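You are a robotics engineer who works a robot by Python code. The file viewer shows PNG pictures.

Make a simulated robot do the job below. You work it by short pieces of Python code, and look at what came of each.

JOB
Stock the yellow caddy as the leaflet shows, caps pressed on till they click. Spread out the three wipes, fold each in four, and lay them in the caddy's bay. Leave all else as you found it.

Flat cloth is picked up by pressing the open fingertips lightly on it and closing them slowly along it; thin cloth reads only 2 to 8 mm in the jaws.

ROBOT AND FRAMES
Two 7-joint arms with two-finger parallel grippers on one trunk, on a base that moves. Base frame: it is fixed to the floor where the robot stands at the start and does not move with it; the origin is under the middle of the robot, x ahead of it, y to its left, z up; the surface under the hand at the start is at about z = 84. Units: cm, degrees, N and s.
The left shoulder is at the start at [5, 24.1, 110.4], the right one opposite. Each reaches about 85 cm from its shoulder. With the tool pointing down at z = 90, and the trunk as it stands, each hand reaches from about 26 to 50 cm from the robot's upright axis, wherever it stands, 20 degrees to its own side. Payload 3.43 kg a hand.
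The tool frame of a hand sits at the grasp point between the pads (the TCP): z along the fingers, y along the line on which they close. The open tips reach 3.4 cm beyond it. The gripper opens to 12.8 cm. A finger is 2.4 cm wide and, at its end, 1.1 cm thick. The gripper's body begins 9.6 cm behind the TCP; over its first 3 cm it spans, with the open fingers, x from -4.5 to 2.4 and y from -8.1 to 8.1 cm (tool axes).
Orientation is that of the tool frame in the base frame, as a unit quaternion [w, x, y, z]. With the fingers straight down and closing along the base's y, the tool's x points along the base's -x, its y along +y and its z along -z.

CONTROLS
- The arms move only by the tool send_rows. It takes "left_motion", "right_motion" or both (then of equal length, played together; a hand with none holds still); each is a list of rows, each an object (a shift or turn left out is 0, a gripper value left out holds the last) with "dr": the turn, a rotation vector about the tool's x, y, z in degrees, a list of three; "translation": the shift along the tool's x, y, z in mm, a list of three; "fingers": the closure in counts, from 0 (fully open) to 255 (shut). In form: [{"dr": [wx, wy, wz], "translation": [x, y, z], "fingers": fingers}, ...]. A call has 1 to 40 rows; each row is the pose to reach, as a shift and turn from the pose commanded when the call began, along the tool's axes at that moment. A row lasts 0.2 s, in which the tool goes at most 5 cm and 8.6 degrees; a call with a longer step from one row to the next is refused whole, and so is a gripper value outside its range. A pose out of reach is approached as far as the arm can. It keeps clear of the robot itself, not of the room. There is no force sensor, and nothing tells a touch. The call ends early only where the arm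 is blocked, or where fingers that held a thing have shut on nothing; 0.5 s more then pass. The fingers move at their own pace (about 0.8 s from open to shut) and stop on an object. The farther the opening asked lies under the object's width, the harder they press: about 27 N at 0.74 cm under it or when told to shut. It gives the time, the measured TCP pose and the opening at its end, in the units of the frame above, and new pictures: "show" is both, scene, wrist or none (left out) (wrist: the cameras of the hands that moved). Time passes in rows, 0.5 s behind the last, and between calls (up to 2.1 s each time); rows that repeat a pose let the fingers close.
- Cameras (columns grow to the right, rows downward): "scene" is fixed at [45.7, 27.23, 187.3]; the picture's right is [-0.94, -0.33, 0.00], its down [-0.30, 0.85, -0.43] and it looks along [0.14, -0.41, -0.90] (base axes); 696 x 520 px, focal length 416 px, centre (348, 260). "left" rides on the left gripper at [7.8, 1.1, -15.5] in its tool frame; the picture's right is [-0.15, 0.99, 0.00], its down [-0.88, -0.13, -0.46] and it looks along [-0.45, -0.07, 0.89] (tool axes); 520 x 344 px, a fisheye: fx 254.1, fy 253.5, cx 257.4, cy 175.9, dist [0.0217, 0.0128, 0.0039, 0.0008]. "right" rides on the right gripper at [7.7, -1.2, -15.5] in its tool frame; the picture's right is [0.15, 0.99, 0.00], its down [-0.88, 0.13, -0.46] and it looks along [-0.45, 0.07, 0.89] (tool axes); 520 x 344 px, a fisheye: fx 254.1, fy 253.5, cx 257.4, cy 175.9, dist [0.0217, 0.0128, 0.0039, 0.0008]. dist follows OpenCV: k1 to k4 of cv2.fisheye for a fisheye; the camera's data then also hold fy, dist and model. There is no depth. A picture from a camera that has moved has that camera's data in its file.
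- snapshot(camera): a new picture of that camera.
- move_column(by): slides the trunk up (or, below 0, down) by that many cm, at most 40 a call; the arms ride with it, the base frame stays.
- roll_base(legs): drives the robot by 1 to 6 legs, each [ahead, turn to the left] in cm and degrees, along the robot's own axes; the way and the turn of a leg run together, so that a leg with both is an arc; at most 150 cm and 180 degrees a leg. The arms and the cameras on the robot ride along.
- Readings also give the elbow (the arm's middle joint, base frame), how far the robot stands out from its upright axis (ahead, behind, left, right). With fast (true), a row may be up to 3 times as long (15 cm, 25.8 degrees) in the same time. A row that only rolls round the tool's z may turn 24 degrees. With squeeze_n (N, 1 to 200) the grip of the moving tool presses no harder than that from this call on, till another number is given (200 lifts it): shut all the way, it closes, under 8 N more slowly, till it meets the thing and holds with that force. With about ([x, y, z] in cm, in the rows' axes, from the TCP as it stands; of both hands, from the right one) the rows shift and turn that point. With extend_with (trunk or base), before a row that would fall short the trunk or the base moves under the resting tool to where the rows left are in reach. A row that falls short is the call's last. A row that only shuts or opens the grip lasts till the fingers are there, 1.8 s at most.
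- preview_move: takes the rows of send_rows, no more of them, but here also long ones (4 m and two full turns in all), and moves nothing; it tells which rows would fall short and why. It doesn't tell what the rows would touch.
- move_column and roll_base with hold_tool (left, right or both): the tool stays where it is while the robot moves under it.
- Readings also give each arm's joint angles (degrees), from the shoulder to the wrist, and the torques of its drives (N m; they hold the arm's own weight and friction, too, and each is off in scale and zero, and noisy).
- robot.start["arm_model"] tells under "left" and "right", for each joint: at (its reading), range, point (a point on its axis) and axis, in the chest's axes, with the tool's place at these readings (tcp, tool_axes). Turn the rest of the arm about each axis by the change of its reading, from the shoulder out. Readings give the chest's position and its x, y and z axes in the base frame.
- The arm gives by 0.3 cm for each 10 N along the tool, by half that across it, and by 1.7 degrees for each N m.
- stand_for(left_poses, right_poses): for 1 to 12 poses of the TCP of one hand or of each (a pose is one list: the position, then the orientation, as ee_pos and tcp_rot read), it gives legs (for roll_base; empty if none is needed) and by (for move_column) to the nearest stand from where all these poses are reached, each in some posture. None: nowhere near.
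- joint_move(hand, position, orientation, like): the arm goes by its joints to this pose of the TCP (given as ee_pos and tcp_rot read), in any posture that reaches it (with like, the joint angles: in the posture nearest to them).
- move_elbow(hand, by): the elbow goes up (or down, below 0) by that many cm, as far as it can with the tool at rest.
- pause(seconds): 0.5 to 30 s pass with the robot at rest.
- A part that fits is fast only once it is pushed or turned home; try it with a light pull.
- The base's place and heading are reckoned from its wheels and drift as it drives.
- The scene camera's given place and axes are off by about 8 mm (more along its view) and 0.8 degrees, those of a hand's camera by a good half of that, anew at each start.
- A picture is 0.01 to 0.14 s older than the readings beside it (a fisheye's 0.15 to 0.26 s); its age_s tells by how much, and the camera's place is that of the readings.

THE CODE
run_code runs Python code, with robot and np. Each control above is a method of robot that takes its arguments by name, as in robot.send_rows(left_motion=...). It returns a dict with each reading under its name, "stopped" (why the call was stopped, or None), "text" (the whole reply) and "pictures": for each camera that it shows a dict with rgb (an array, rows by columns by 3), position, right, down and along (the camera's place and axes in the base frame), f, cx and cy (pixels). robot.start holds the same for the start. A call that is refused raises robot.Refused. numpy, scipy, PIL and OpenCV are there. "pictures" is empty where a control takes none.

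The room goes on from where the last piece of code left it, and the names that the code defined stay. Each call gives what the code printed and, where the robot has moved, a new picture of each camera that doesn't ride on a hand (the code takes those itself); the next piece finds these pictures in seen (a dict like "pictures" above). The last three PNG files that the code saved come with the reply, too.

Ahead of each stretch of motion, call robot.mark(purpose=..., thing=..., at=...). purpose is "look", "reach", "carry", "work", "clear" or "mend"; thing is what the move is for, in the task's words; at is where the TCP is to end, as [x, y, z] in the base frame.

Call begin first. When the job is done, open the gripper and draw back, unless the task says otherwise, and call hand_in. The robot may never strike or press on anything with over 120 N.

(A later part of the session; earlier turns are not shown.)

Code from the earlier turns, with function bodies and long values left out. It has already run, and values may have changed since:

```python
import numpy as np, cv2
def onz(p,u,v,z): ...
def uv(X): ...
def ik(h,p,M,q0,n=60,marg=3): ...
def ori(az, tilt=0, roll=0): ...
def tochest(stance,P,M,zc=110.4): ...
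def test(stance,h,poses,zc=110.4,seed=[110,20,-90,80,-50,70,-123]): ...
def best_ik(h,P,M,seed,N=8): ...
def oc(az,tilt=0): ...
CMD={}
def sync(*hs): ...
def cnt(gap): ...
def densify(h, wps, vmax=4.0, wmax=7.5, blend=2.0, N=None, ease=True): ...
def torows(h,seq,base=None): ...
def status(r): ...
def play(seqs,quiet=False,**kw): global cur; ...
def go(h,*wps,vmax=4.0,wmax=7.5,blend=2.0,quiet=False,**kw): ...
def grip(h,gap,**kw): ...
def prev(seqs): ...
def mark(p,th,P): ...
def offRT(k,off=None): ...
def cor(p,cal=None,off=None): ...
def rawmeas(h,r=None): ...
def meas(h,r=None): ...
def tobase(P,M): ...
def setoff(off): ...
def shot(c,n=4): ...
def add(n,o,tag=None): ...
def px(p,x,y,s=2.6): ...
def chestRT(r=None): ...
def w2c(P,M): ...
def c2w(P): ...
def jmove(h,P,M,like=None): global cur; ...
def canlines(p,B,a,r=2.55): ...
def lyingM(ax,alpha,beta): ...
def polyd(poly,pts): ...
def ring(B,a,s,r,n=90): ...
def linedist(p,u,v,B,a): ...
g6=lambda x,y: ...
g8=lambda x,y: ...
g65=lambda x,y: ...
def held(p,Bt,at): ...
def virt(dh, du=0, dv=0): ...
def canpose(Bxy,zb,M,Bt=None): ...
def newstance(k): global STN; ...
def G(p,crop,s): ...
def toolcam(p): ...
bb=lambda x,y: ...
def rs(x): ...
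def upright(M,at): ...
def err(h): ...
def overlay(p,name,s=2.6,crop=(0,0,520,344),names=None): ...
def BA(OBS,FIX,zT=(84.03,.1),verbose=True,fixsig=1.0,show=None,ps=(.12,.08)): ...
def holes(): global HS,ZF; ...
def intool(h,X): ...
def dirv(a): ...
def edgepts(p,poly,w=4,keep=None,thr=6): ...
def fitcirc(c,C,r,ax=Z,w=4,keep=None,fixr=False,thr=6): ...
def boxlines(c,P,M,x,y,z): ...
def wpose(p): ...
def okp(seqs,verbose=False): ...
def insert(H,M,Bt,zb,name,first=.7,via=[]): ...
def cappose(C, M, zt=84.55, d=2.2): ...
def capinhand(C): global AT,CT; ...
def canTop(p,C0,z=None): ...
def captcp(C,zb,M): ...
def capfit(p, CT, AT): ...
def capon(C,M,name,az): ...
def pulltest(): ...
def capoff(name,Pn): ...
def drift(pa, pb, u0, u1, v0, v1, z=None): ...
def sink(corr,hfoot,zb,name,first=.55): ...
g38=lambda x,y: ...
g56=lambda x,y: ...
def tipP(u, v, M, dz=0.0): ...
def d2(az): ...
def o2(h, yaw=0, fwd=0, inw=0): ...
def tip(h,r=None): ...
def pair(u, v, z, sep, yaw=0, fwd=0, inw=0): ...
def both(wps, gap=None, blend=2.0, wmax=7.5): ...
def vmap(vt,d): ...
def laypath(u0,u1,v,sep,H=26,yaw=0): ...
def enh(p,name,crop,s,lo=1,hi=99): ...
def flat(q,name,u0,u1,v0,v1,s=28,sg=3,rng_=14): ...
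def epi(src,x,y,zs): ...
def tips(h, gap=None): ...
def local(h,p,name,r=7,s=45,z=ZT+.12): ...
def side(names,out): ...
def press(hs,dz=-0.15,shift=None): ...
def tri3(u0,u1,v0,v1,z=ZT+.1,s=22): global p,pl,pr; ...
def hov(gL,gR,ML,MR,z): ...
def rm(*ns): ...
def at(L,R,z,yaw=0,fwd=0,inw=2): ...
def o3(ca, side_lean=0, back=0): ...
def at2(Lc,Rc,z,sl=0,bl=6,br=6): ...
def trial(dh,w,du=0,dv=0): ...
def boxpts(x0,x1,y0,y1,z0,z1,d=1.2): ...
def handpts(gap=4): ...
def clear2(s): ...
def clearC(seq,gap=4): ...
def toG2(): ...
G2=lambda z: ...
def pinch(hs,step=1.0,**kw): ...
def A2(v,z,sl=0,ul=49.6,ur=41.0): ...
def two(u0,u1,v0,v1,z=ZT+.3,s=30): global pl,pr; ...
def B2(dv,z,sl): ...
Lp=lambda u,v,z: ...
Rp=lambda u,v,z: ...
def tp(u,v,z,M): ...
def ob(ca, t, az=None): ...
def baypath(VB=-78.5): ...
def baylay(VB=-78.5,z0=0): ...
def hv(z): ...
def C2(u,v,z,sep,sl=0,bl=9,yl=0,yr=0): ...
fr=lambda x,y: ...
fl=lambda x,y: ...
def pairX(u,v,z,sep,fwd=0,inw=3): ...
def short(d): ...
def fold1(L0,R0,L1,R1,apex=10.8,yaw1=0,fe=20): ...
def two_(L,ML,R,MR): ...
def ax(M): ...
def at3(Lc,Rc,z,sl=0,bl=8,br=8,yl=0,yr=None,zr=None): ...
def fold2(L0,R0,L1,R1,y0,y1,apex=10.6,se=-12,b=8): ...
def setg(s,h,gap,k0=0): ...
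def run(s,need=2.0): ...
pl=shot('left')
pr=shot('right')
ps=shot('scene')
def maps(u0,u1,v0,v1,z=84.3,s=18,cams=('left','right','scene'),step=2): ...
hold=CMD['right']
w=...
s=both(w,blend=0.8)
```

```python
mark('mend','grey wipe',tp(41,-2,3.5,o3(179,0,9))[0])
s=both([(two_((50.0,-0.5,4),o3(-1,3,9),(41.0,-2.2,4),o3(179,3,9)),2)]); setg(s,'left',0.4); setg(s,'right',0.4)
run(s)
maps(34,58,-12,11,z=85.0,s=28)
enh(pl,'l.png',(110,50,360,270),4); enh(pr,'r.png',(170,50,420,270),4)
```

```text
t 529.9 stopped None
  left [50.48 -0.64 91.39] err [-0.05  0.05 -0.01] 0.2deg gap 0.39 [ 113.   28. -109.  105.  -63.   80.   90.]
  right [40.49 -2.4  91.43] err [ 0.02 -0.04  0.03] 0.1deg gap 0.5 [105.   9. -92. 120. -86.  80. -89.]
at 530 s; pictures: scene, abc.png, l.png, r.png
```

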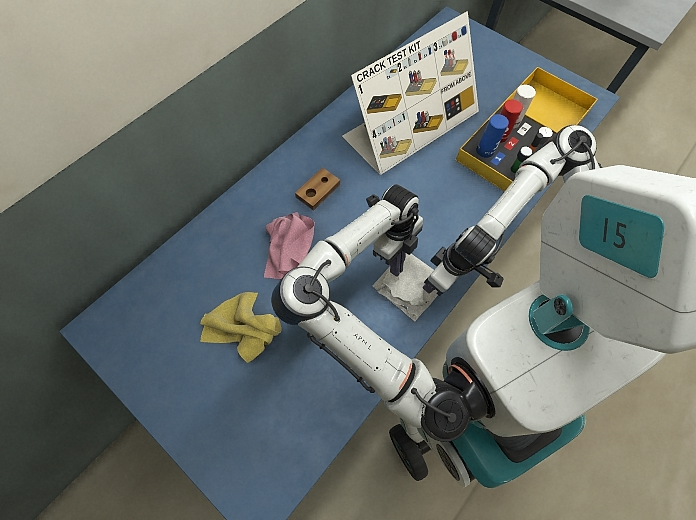

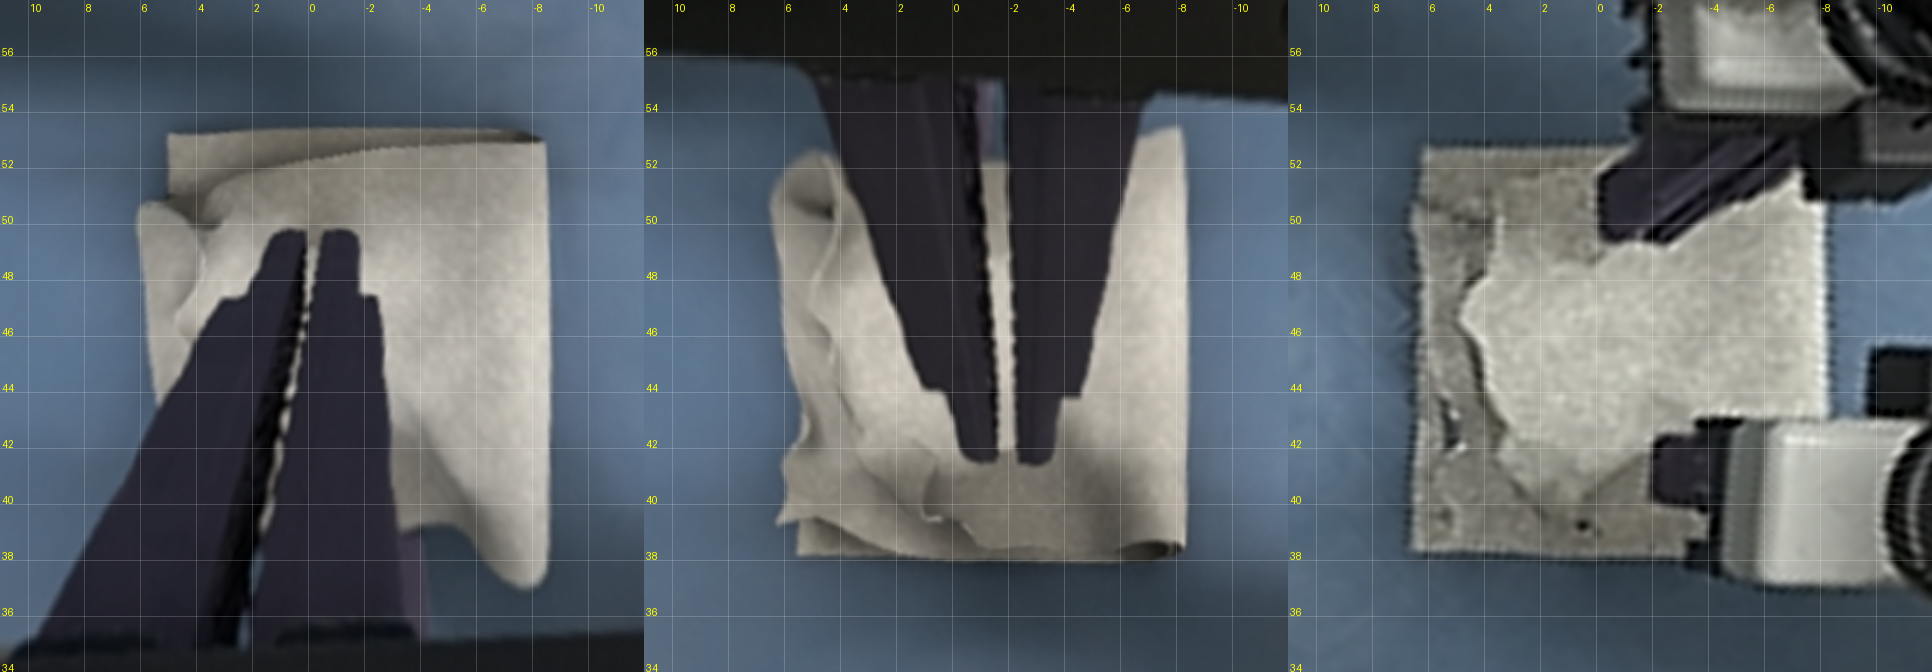

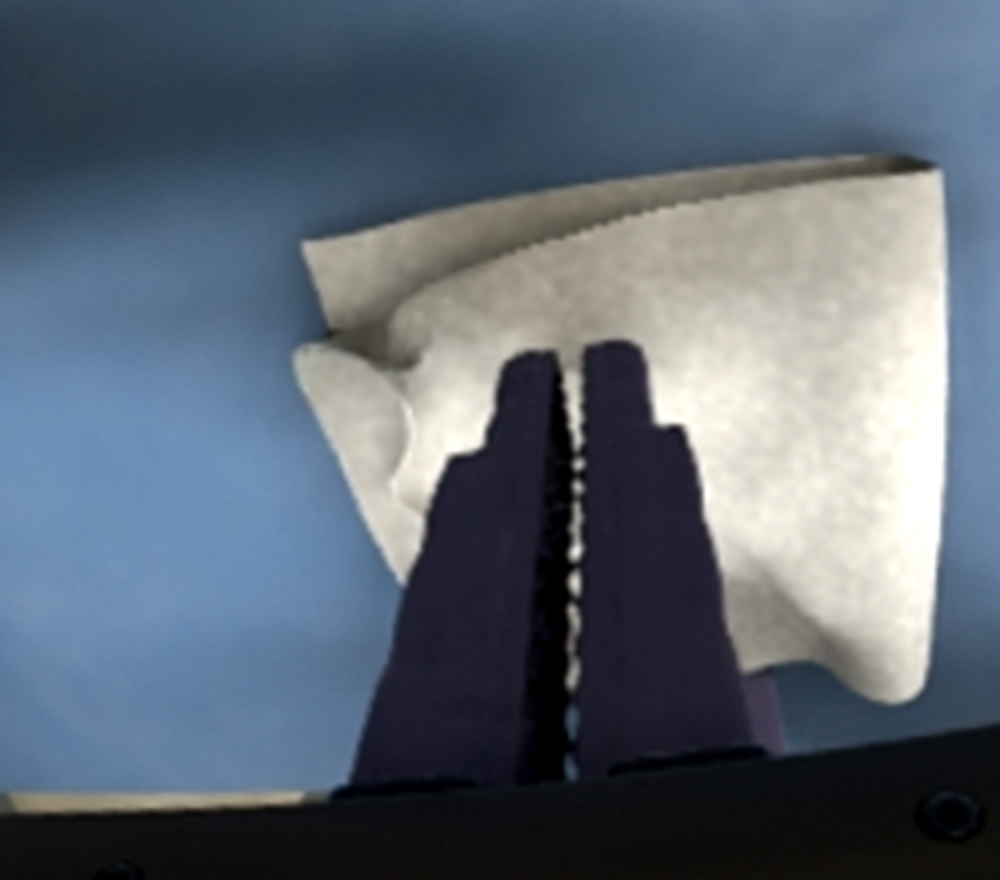

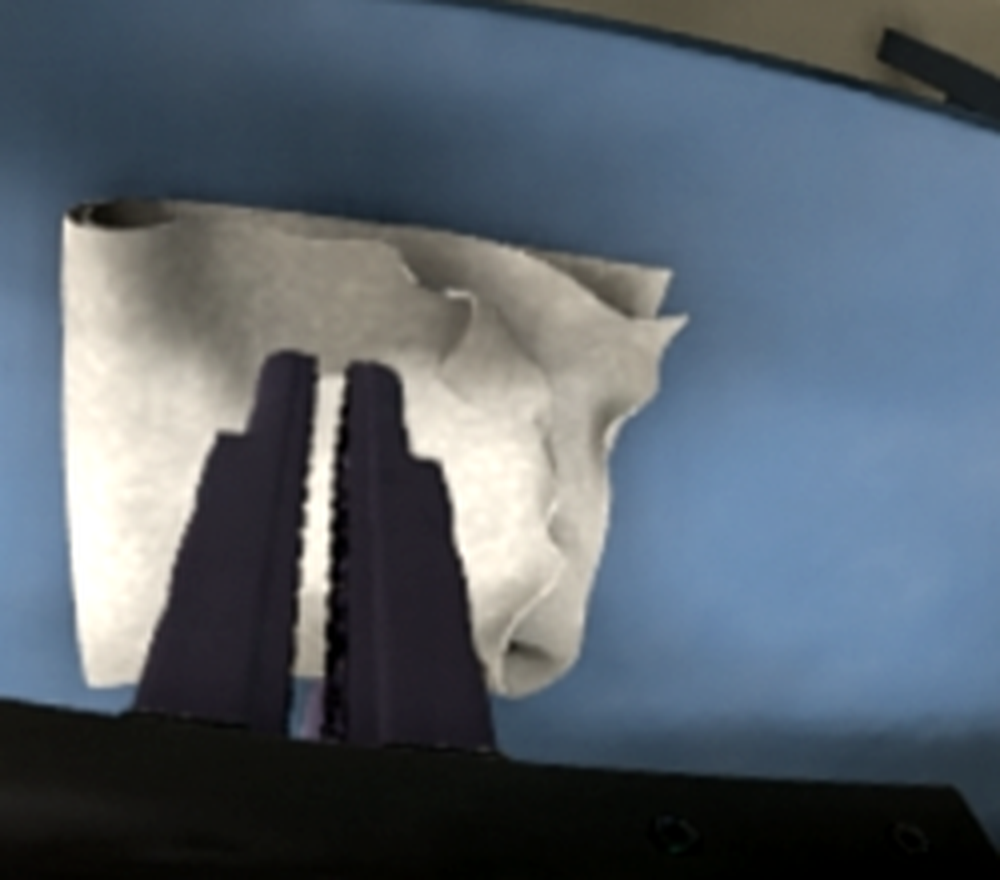

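```python
def H(h): return (CMD[h][0].copy(),CMD[h][1].copy())
def P_(u,v,z,M): return tuple(tp(u,v,z,M)[:2])
ML=o3(-1,0,10); MR=o3(179,0,10)
pin=P_(49.8,-1.5,0.05,ML)
w=[({'left':P_(49.8,-1.5,1.2,ML),'right':P_(42.0,-2.0,2.2,MR)},1.5),({'left':pin,'right':P_(42.0,-1.8,0.9,MR)},0.7),
   ({'left':pin,'right':P_(41.8,-0.8,0.62,MR)},0.8),({'left':pin,'right':P_(41.0,2.5,0.58,MR)},1.0),({'left':pin,'right':P_(39.5,5.8,0.6,MR)},1.0),({'left':pin,'right':P_(39.6,7.0,2.8,MR)},1.3)]
s=both(w,blend=0.6); print(len(s['left']),clear2(s).min())
mark('mend','grey wipe',w[-2][0]['right'][0])
run(s)
maps(34,58,-12,11,z=85.0,s=28)
enh(pl,'l.png',(110,50,360,270),4); enh(pr,'r.png',(110,50,360,270),4)
```

```text
15 3.6
   15 right hand would fall short: row 11, 12, 13, 14, 15 (row 11: the arm would meet the robot's body; short by 0.4 cm and 0.0 degrees; the last pose is in reach with the trun
NOT RUN False 3.6
at 530 s; pictures: scene, abc.png, l.png, r.png
```

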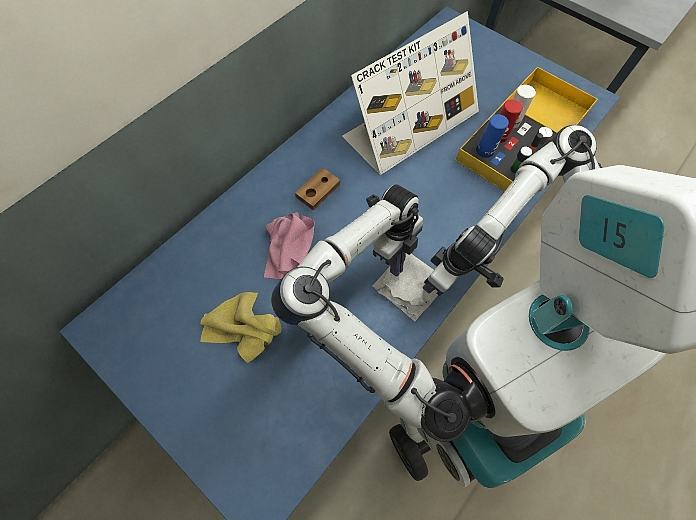

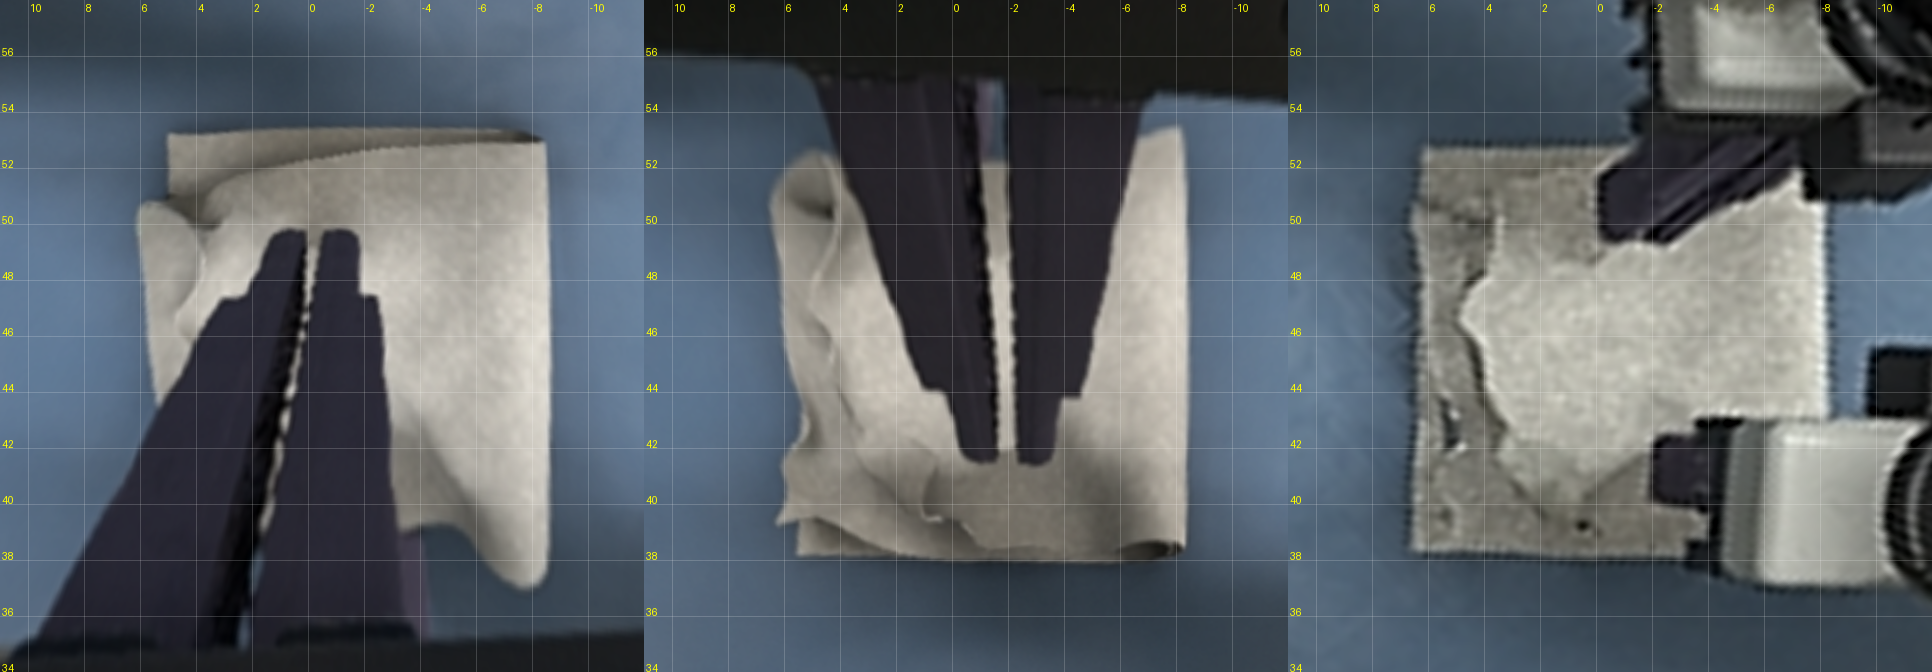

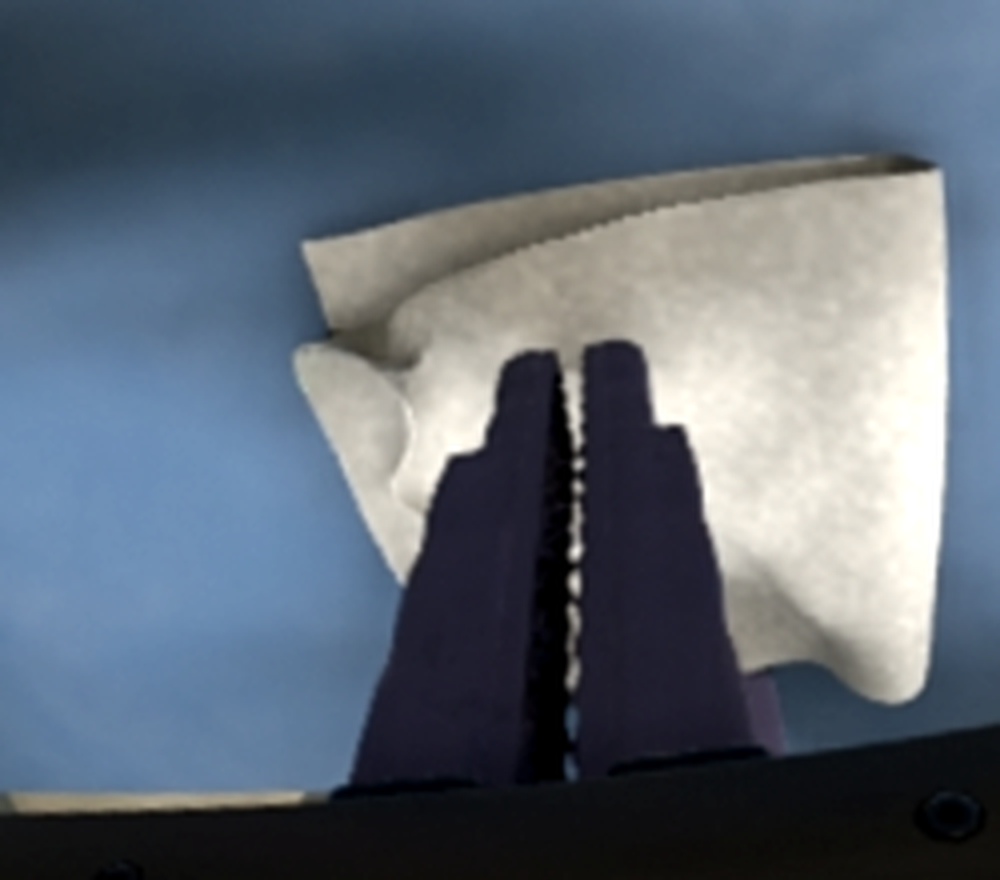

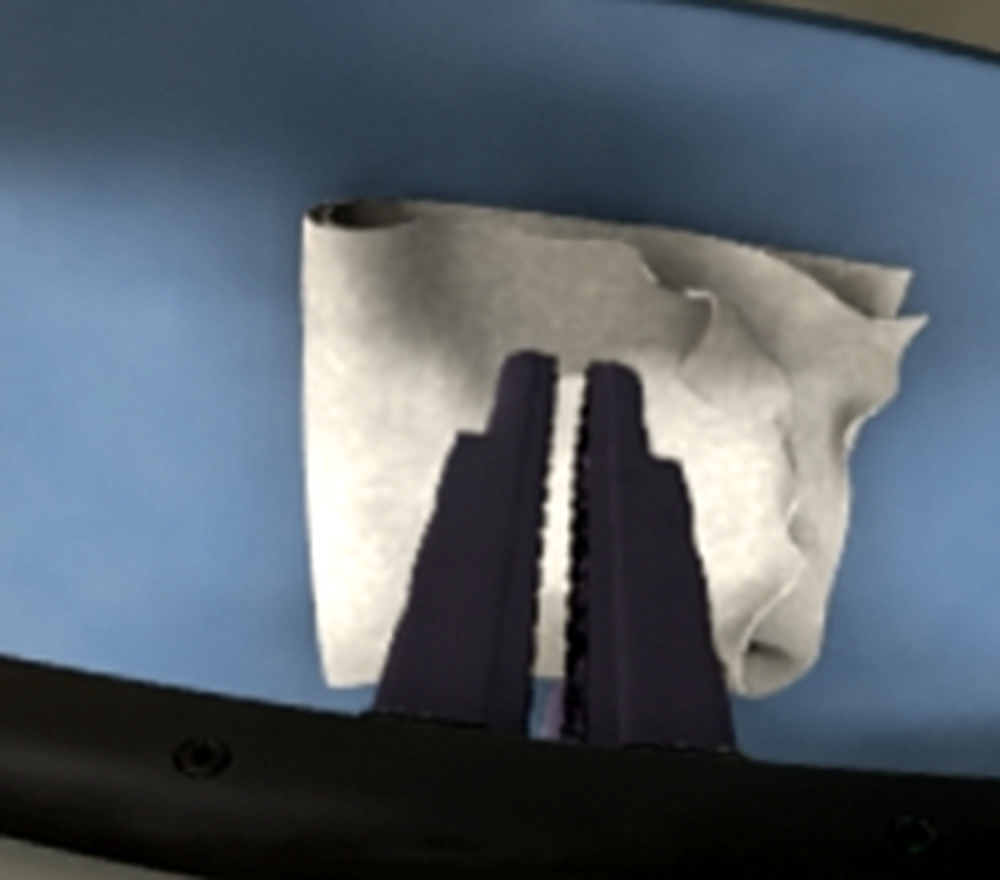

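```python
R_=lambda b:o3(179,0,b)
w=[({'left':P_(49.8,-1.5,1.2,ML),'right':P_(42.0,-2.0,2.2,R_(9))},1.5),({'left':pin,'right':P_(42.0,-1.8,0.9,R_(9))},0.7),
   ({'left':pin,'right':P_(41.8,-0.8,0.58,R_(8.5))},0.8),({'left':pin,'right':P_(41.0,2.5,0.5,R_(6))},1.0),({'left':pin,'right':P_(39.5,5.8,0.48,R_(3))},1.0),({'left':pin,'right':P_(39.6,7.5,2.8,R_(3))},1.3)]
s=both(w,blend=0.6); print(len(s['left']),clear2(s))
mark('mend','grey wipe',w[-2][0]['right'][0])
if run(s):
    maps(34,58,-12,11,z=85.0,s=28)
    enh(pl,'l.png',(110,50,360,270),4); enh(pr,'r.png',(110,50,360,270),4)
```

```text
15 [3.6 3.3 3.2 3.2 3.2 3.2 3.2 3.2 3.3 3.6 4.  4.3 4.5 4.6 4.8]
t 533.8 stopped None
  left [50.37 -1.5  87.75] err [-0.02  0.01  0.3 ] 0.2deg gap 0.39 [ 108.   28. -111.  106.  -67.   75.   90.]
  right [39.49  7.44 90.31] err [ 0.06 -0.06  0.06] 0.2deg gap 0.39 [103. -12. -92. 102. -81.  83. -86.]
at 534 s; pictures: scene, abc.png, l.png, r.png
```

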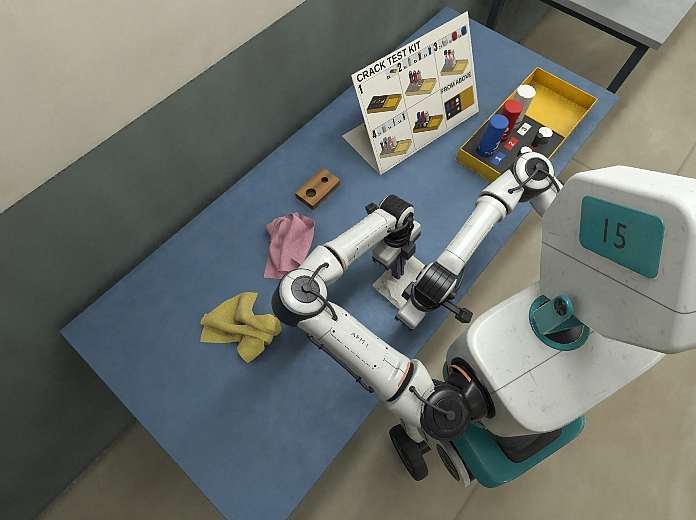

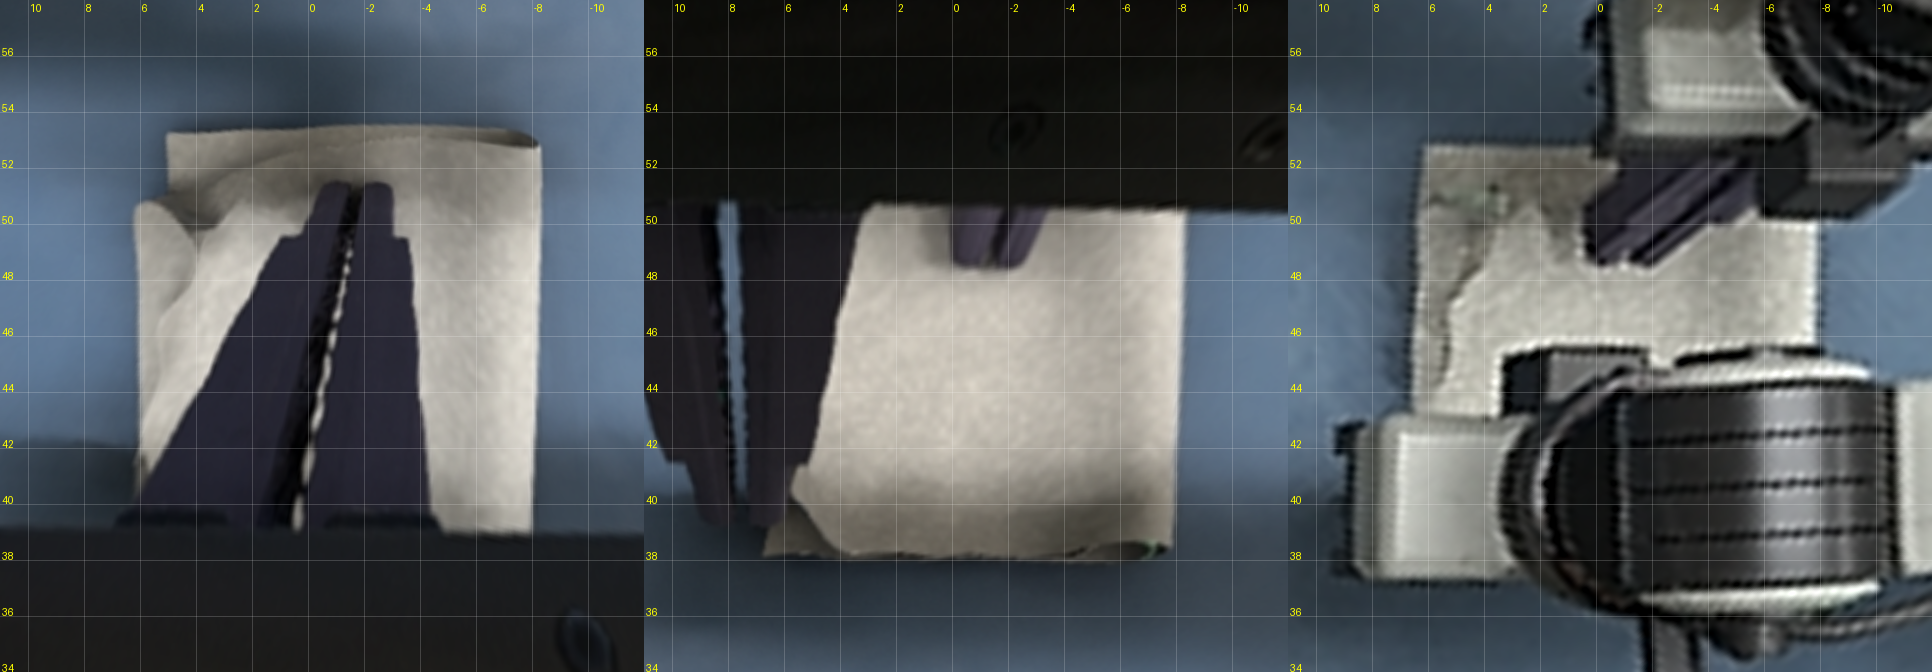

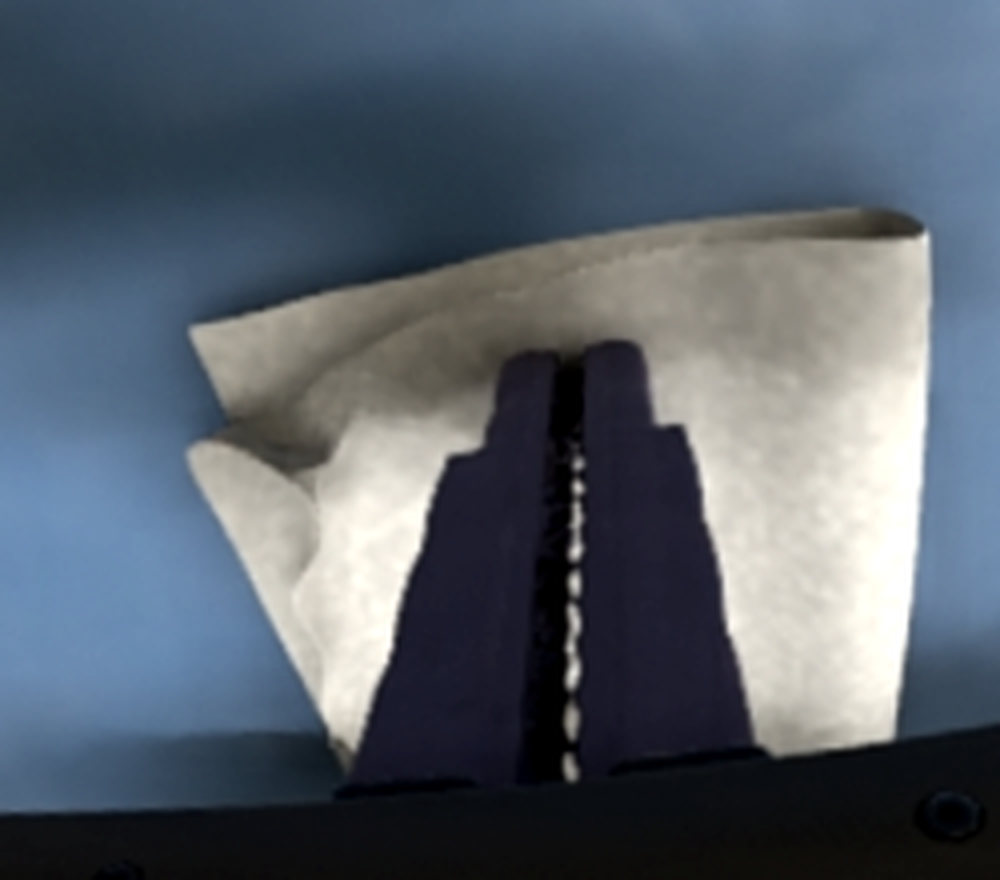

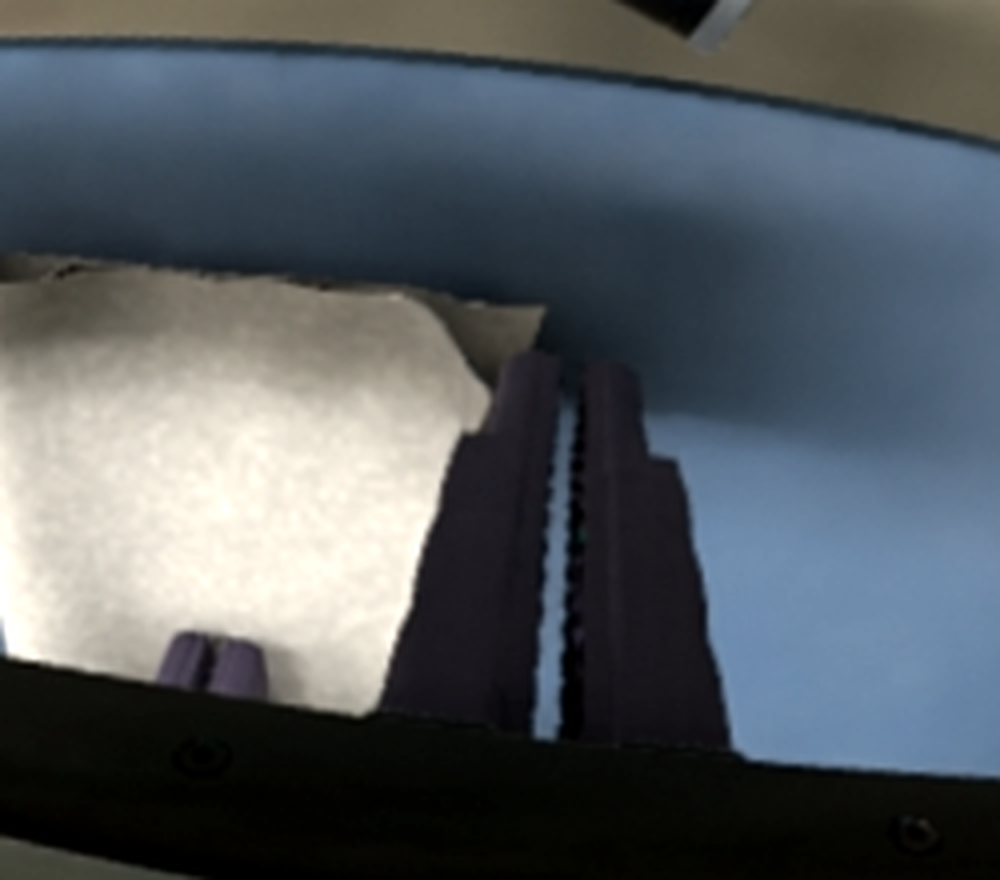

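```python
rp=P_(41.5,4.9,0.0,R_(7))
w=[({'left':pin,'right':P_(41.2,5.3,2.2,R_(6))},1.2),({'left':pin,'right':P_(41.5,4.9,1.2,R_(7))},0.8),({'left':pin,'right':rp},0.6),
   ({'left':P_(49.8,-1.3,0.6,ML),'right':rp},0.6),({'left':P_(50.3,2.5,0.55,ML),'right':rp},1.0),({'left':P_(51.6,7.0,0.55,ML),'right':rp},1.0),({'left':P_(51.5,8.0,2.6,ML),'right':rp},1.2)]
s=both(w,blend=0.6); setg(s,'right',4.4); print(len(s['left']),clear2(s),[np.round(uv(r[0])[2],1) for r in s['right']])
mark('mend','grey wipe',w[-2][0]['left'][0])
if run(s):
    maps(34,58,-12,11,z=85.0,s=28)
    enh(pl,'l.png',(170,50,420,270),4); enh(pr,'r.png',(110,50,360,270),4)
```

```text
18 [4.4 4.  3.7 3.5 3.4 3.4 3.4 3.6 3.6 3.4 3.5 3.7 3.8 4.1 4.4 4.6 4.7 4.8] [np.float64(90.0), np.float64(89.8), np.float64(89.3), np.float64(88.6), np.float64(88.0), np.float64(87.5), np.float64(87.4), np.float64(87.4), np.float64(87.4), np.float64(87.4), np.float64(87.4), np.float64(87.4), np.float64(87.4), np.float64(87.4), np.float64(87.4), np.float64(87.4), np.float64(87.4), np.float64(87.4)]
t 537.9 stopped None
  left [52.05  8.05 89.99] err [-0.04  0.06 -0.01] 0.1deg gap 0.39 [ 114.   46. -113.  115.  -67.   80.   82.]
  right [41.15  4.88 87.81] err [ 0.06 -0.03  0.39] 0.3deg gap 4.4 [102.  -8. -96. 106. -88.  80. -86.]
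at 538 s; pictures: scene, abc.png, l.png, r.png
```

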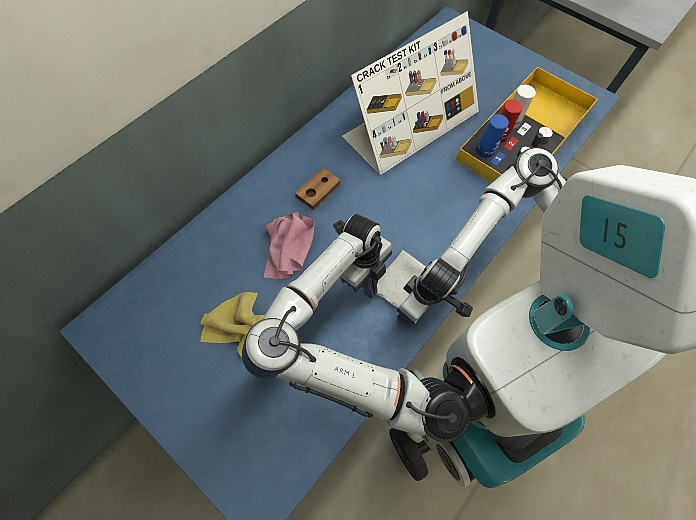

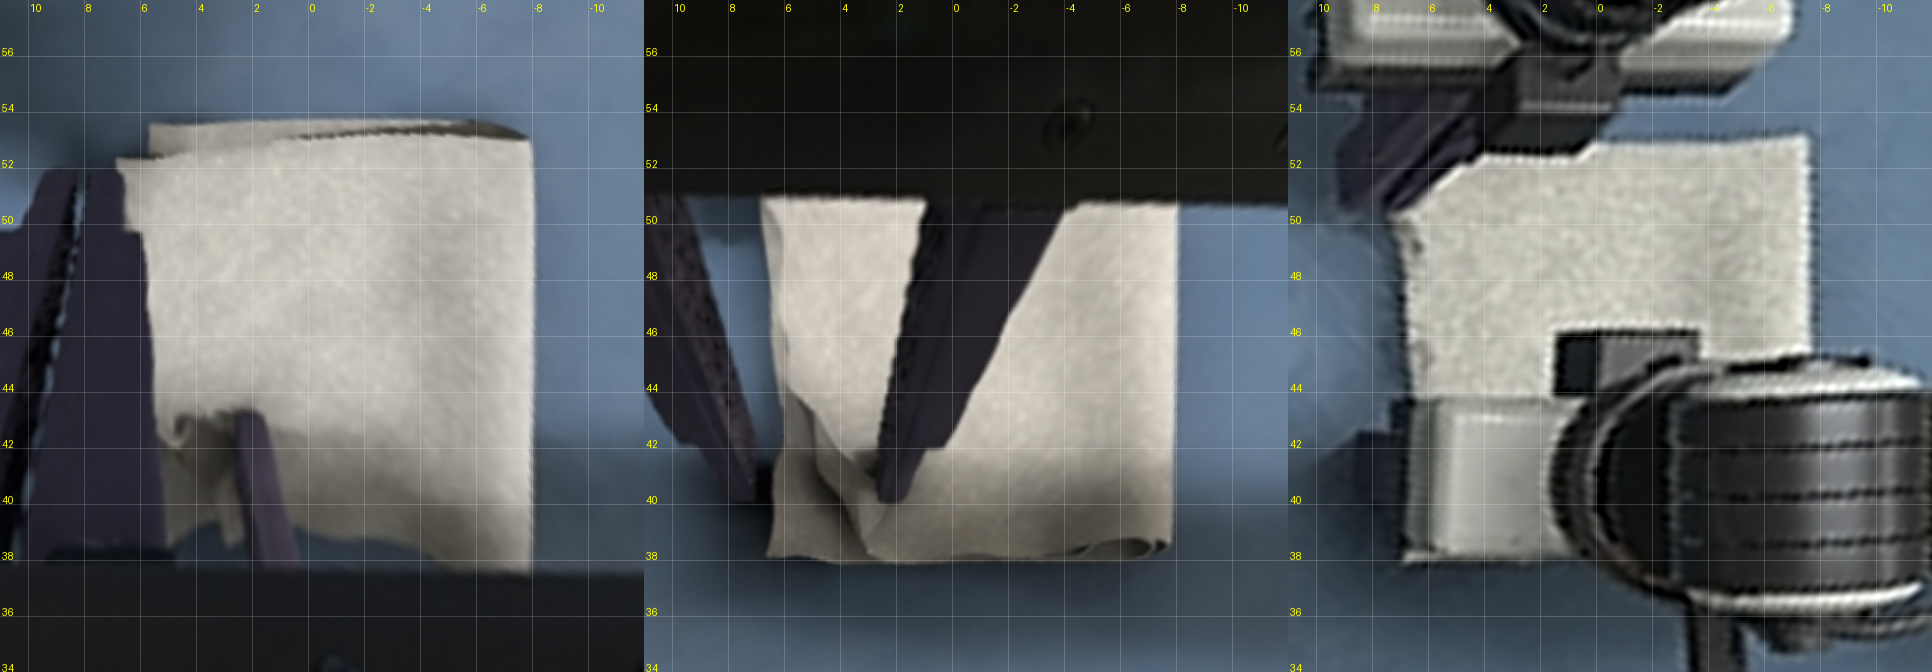

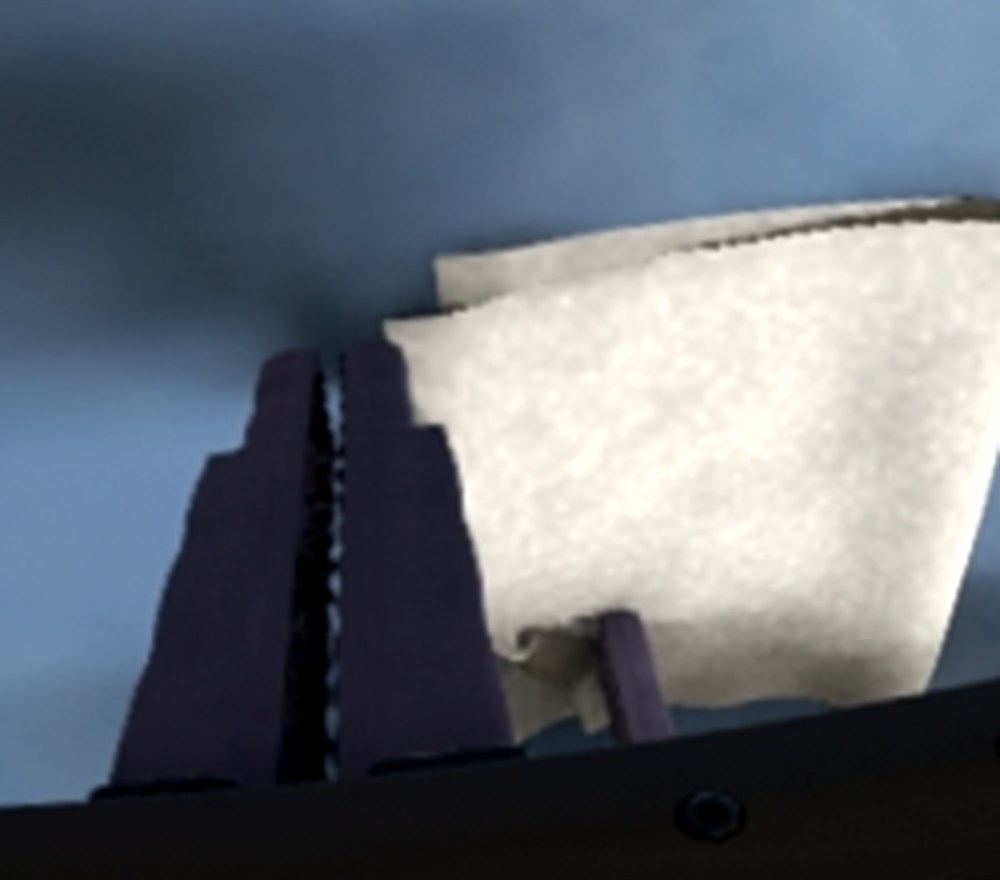

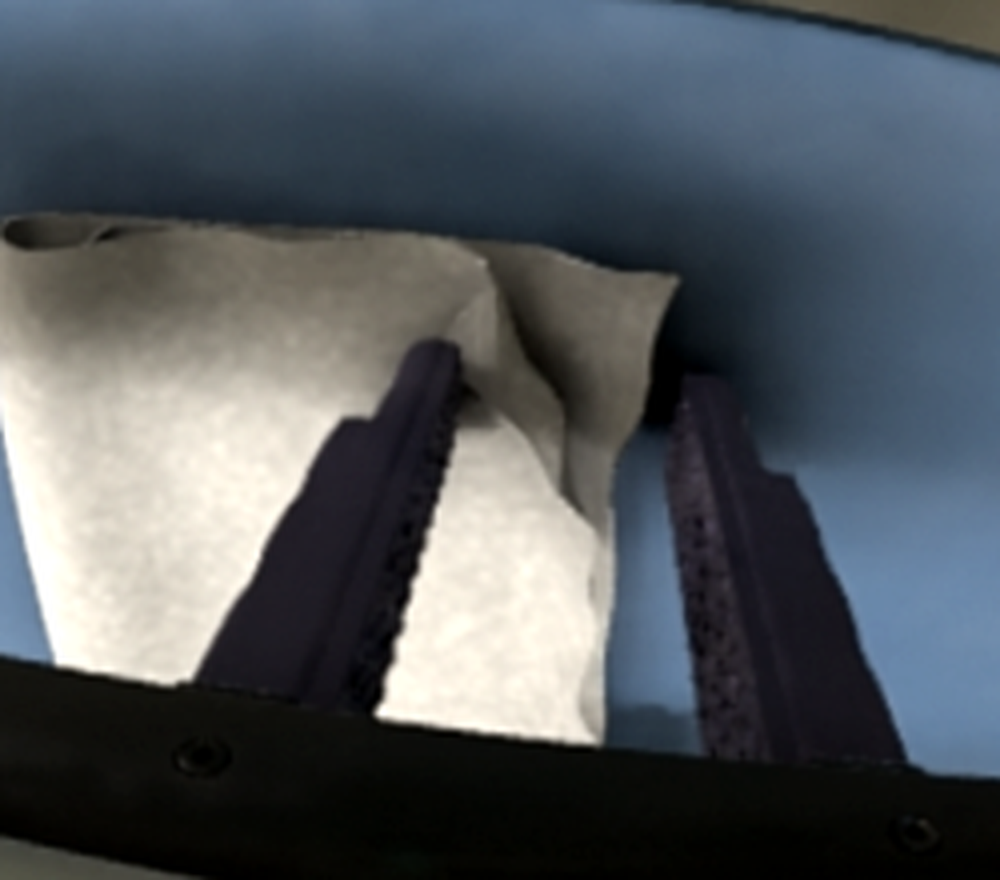

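```python
def laybay(uc=49.3,sep=8.9,v0=-86.0,l=11.3,zf=0.45,se=15,b=8):
    f=lambda v,z,sl:at3((uc+sep/2,v),(uc-sep/2,v),z,sl,b,b,0)
    return [(f(v0+1,zf+l+7.5,0),3),(f(v0,zf+l+0.5,0),2),(f(v0+0.3*l,zf+0.72*l,0.4*se),1.8),(f(v0+0.75*l,zf+0.3*l+0.3,0.9*se),1.8),(f(v0+l+0.3,zf+1.2,se),1.2)]
wl=laybay()
for dh,dv in [(-20,-59),(-25,-54),(-15,-62),(-30,-50),(-10,-66),(0,-72)]:
    print(dh,dv,end=' '); r=trial(dh,wl,0,dv); print(r if not isinstance(r,dict) else '')
print(np.round(uv(onz(cor(ps),657,48,75)),1) if True else '')
```

```text
-20 -59 True
-25 -54 True
-15 -62 True
-30 -50 True
-10 -66 True
0 -72 True
[  34.3 -148.8   75. ]
at 538 s; pictures: scene
```

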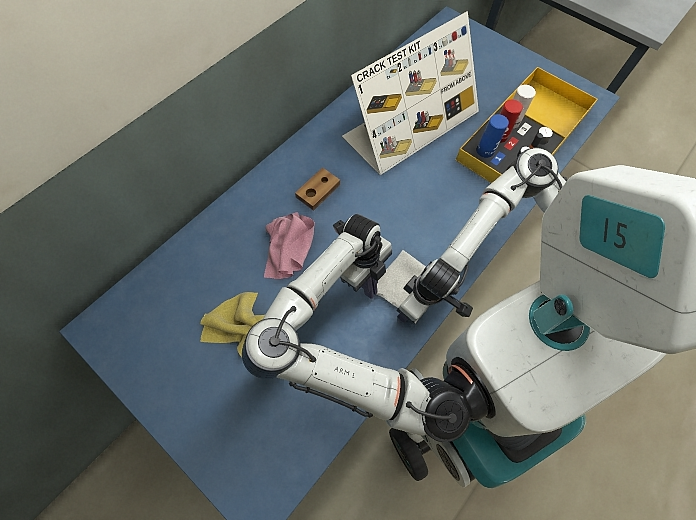

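```python
vt=virt(-25,0,-54); d=vmap(vt,wl[0][0]); print({h:(np.round(uv(d[h][0]),1),ax(d[h][1])[0]) for h in d})
ML=o3(0,0,9)
rp2=P_(41.5,4.9,0.1,R_(7))
w=[({'left':P_(50.8,6.2,2.6,ML),'right':rp},1.0),({'left':P_(50.4,5.1,1.7,ML),'right':rp},0.8)]
s=both(w,blend=0.6); setg(s,'left',4.6); print(clear2(s))
mark('reach','grey wipe',w[-1][0]['left'][0])
if run(s):
    pl=shot('left'); pr=shot('right')
    local('left',pl,'l.png',z=84.6); local('right',pr,'r.png',z=84.6)
```

```text
{'left': (array([ 65.1,  -9.5, 106.7]), [0.9, 0.42, -0.14]), 'right': (array([ 56.2, -13.7, 106.7]), [-0.9, -0.42, -0.14])}
[4.4 3.8 3.4 3.2 3. ]
t 539.2 stopped None
  left [50.86  5.09 89.1 ] err [-0.08 -0.01 -0.01] 0.2deg gap 4.59 [ 112.   41. -112.  115.  -68.   77.   88.]
  right [41.15  4.89 87.81] err [ 0.06 -0.02  0.39] 0.2deg gap 4.4 [102.  -8. -96. 106. -88.  80. -86.]
at 539 s; pictures: scene, l.png, r.png
```

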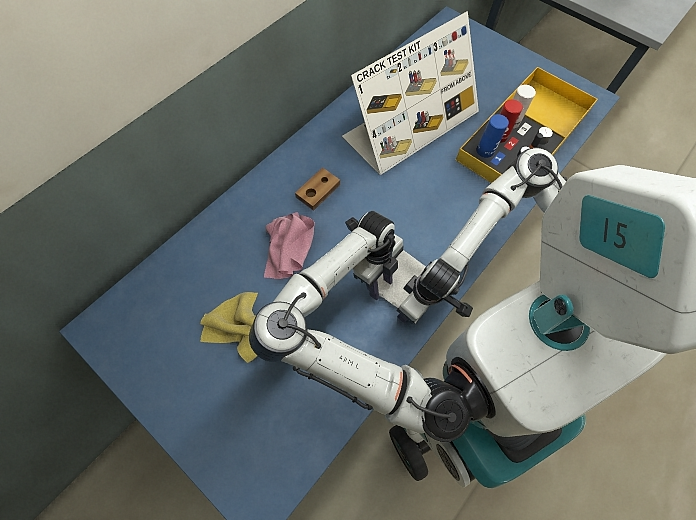

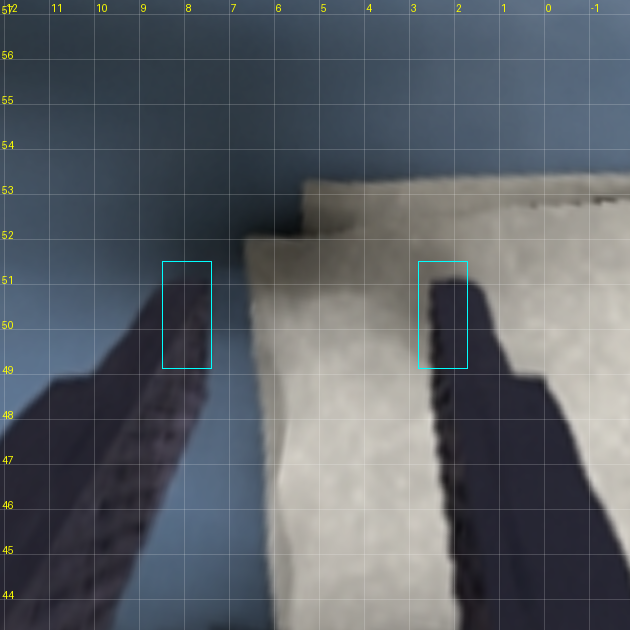

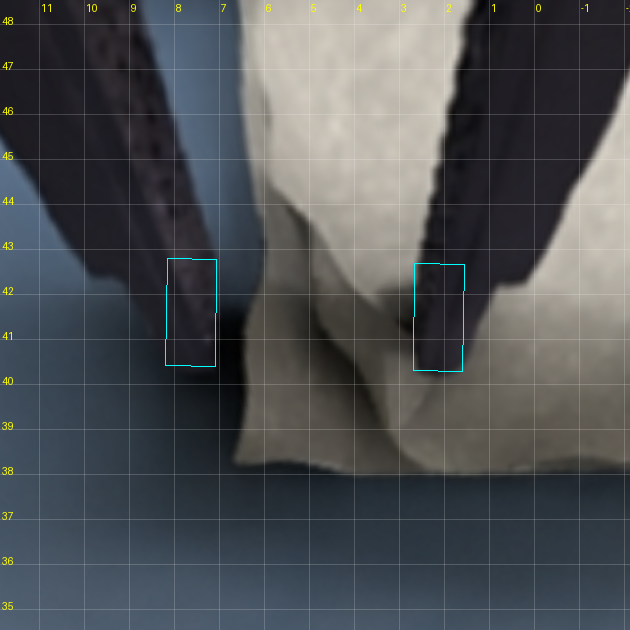

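```python
lp=P_(50.35,4.8,0.03,ML)
w=[({'left':lp,'right':P_(41.5,4.9,0.3,R_(7))},0.6),({'left':lp,'right':P_(41.6,4.6,2.0,R_(7))},1.0),({'left':lp,'right':P_(42.0,2.4,1.8,R_(8))},1.0),({'left':lp,'right':P_(42.0,2.4,0.55,R_(8))},0.8),
   ({'left':lp,'right':P_(40.8,6.0,0.45,R_(5))},1.0),({'left':lp,'right':P_(39.2,10.0,0.4,R_(2))},1.0),({'left':lp,'right':P_(39.5,10.5,3.6,R_(2))},1.5),({'left':lp,'right':P_(41.5,4.7,3.6,R_(7))},2.0)]
s=both(w,blend=0.6); print(len(s['left']),clear2(s))
mark('mend','grey wipe',w[-3][0]['right'][0])
if run(s):
    pl=shot('left'); pr=shot('right')
    local('left',pl,'l.png',z=84.6); local('right',pr,'r.png',z=84.6); enh(pr,'r2.png',(150,50,400,270),4)
```

```text
23 [2.9 2.9 2.9 2.9 2.9 2.9 3.  3.  2.9 2.8 2.7 2.8 2.7 2.8 3.  3.2 3.5 3.7 3.8 3.7 3.4 3.3 3.2]
   23 right hand would fall short: row 17, 18, 19, 20 (row 17: the arm would meet the robot's body; short by 0.9 cm and 1.0 degrees; another posture of the arm reaches the last
NOT RUN False 2.7
at 539 s; pictures: scene
```

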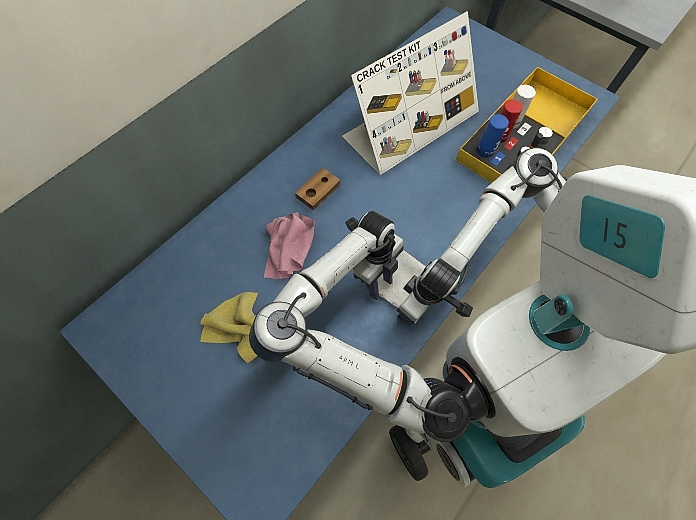

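```python
w=[({'left':lp,'right':P_(41.5,4.9,0.3,R_(7))},0.6),({'left':lp,'right':P_(41.6,4.6,2.0,R_(7))},1.0),({'left':lp,'right':P_(42.0,2.4,1.8,R_(8))},1.0),({'left':lp,'right':P_(42.0,2.4,0.55,R_(8))},0.8),
   ({'left':lp,'right':P_(40.8,6.0,0.45,R_(4.5))},1.0),({'left':lp,'right':P_(39.6,9.2,0.4,R_(1))},1.0),({'left':lp,'right':P_(40.0,9.3,3.6,R_(1.5))},1.5),({'left':lp,'right':P_(41.5,4.7,3.6,R_(7))},2.0)]
s=both(w,blend=0.6); print(len(s['left']),clear2(s))
mark('mend','grey wipe',w[-3][0]['right'][0])
if run(s):
    pl=shot('left'); pr=shot('right')
    local('left',pl,'l.png',z=84.6); local('right',pr,'r.png',z=84.6); enh(pr,'r2.png',(150,50,400,270),4)
```

```text
21 [2.9 2.9 2.9 2.9 2.9 2.9 3.  3.  2.9 2.7 2.6 2.5 2.5 2.4 2.4 2.5 2.5 2.8 2.9 3.1 3.2]
t 543.9 stopped None
  left [50.83  4.83 87.71] err [-0.05  0.03  0.27] 0.3deg gap 4.56 [ 112.   40. -114.  115.  -70.   74.   88.]
  right [41.13  4.61 91.1 ] err [ 0.04 -0.1   0.08] 0.2deg gap 4.4 [104.  -7. -91. 106. -84.  83. -87.]
at 544 s; pictures: scene, l.png, r.png, r2.png
```

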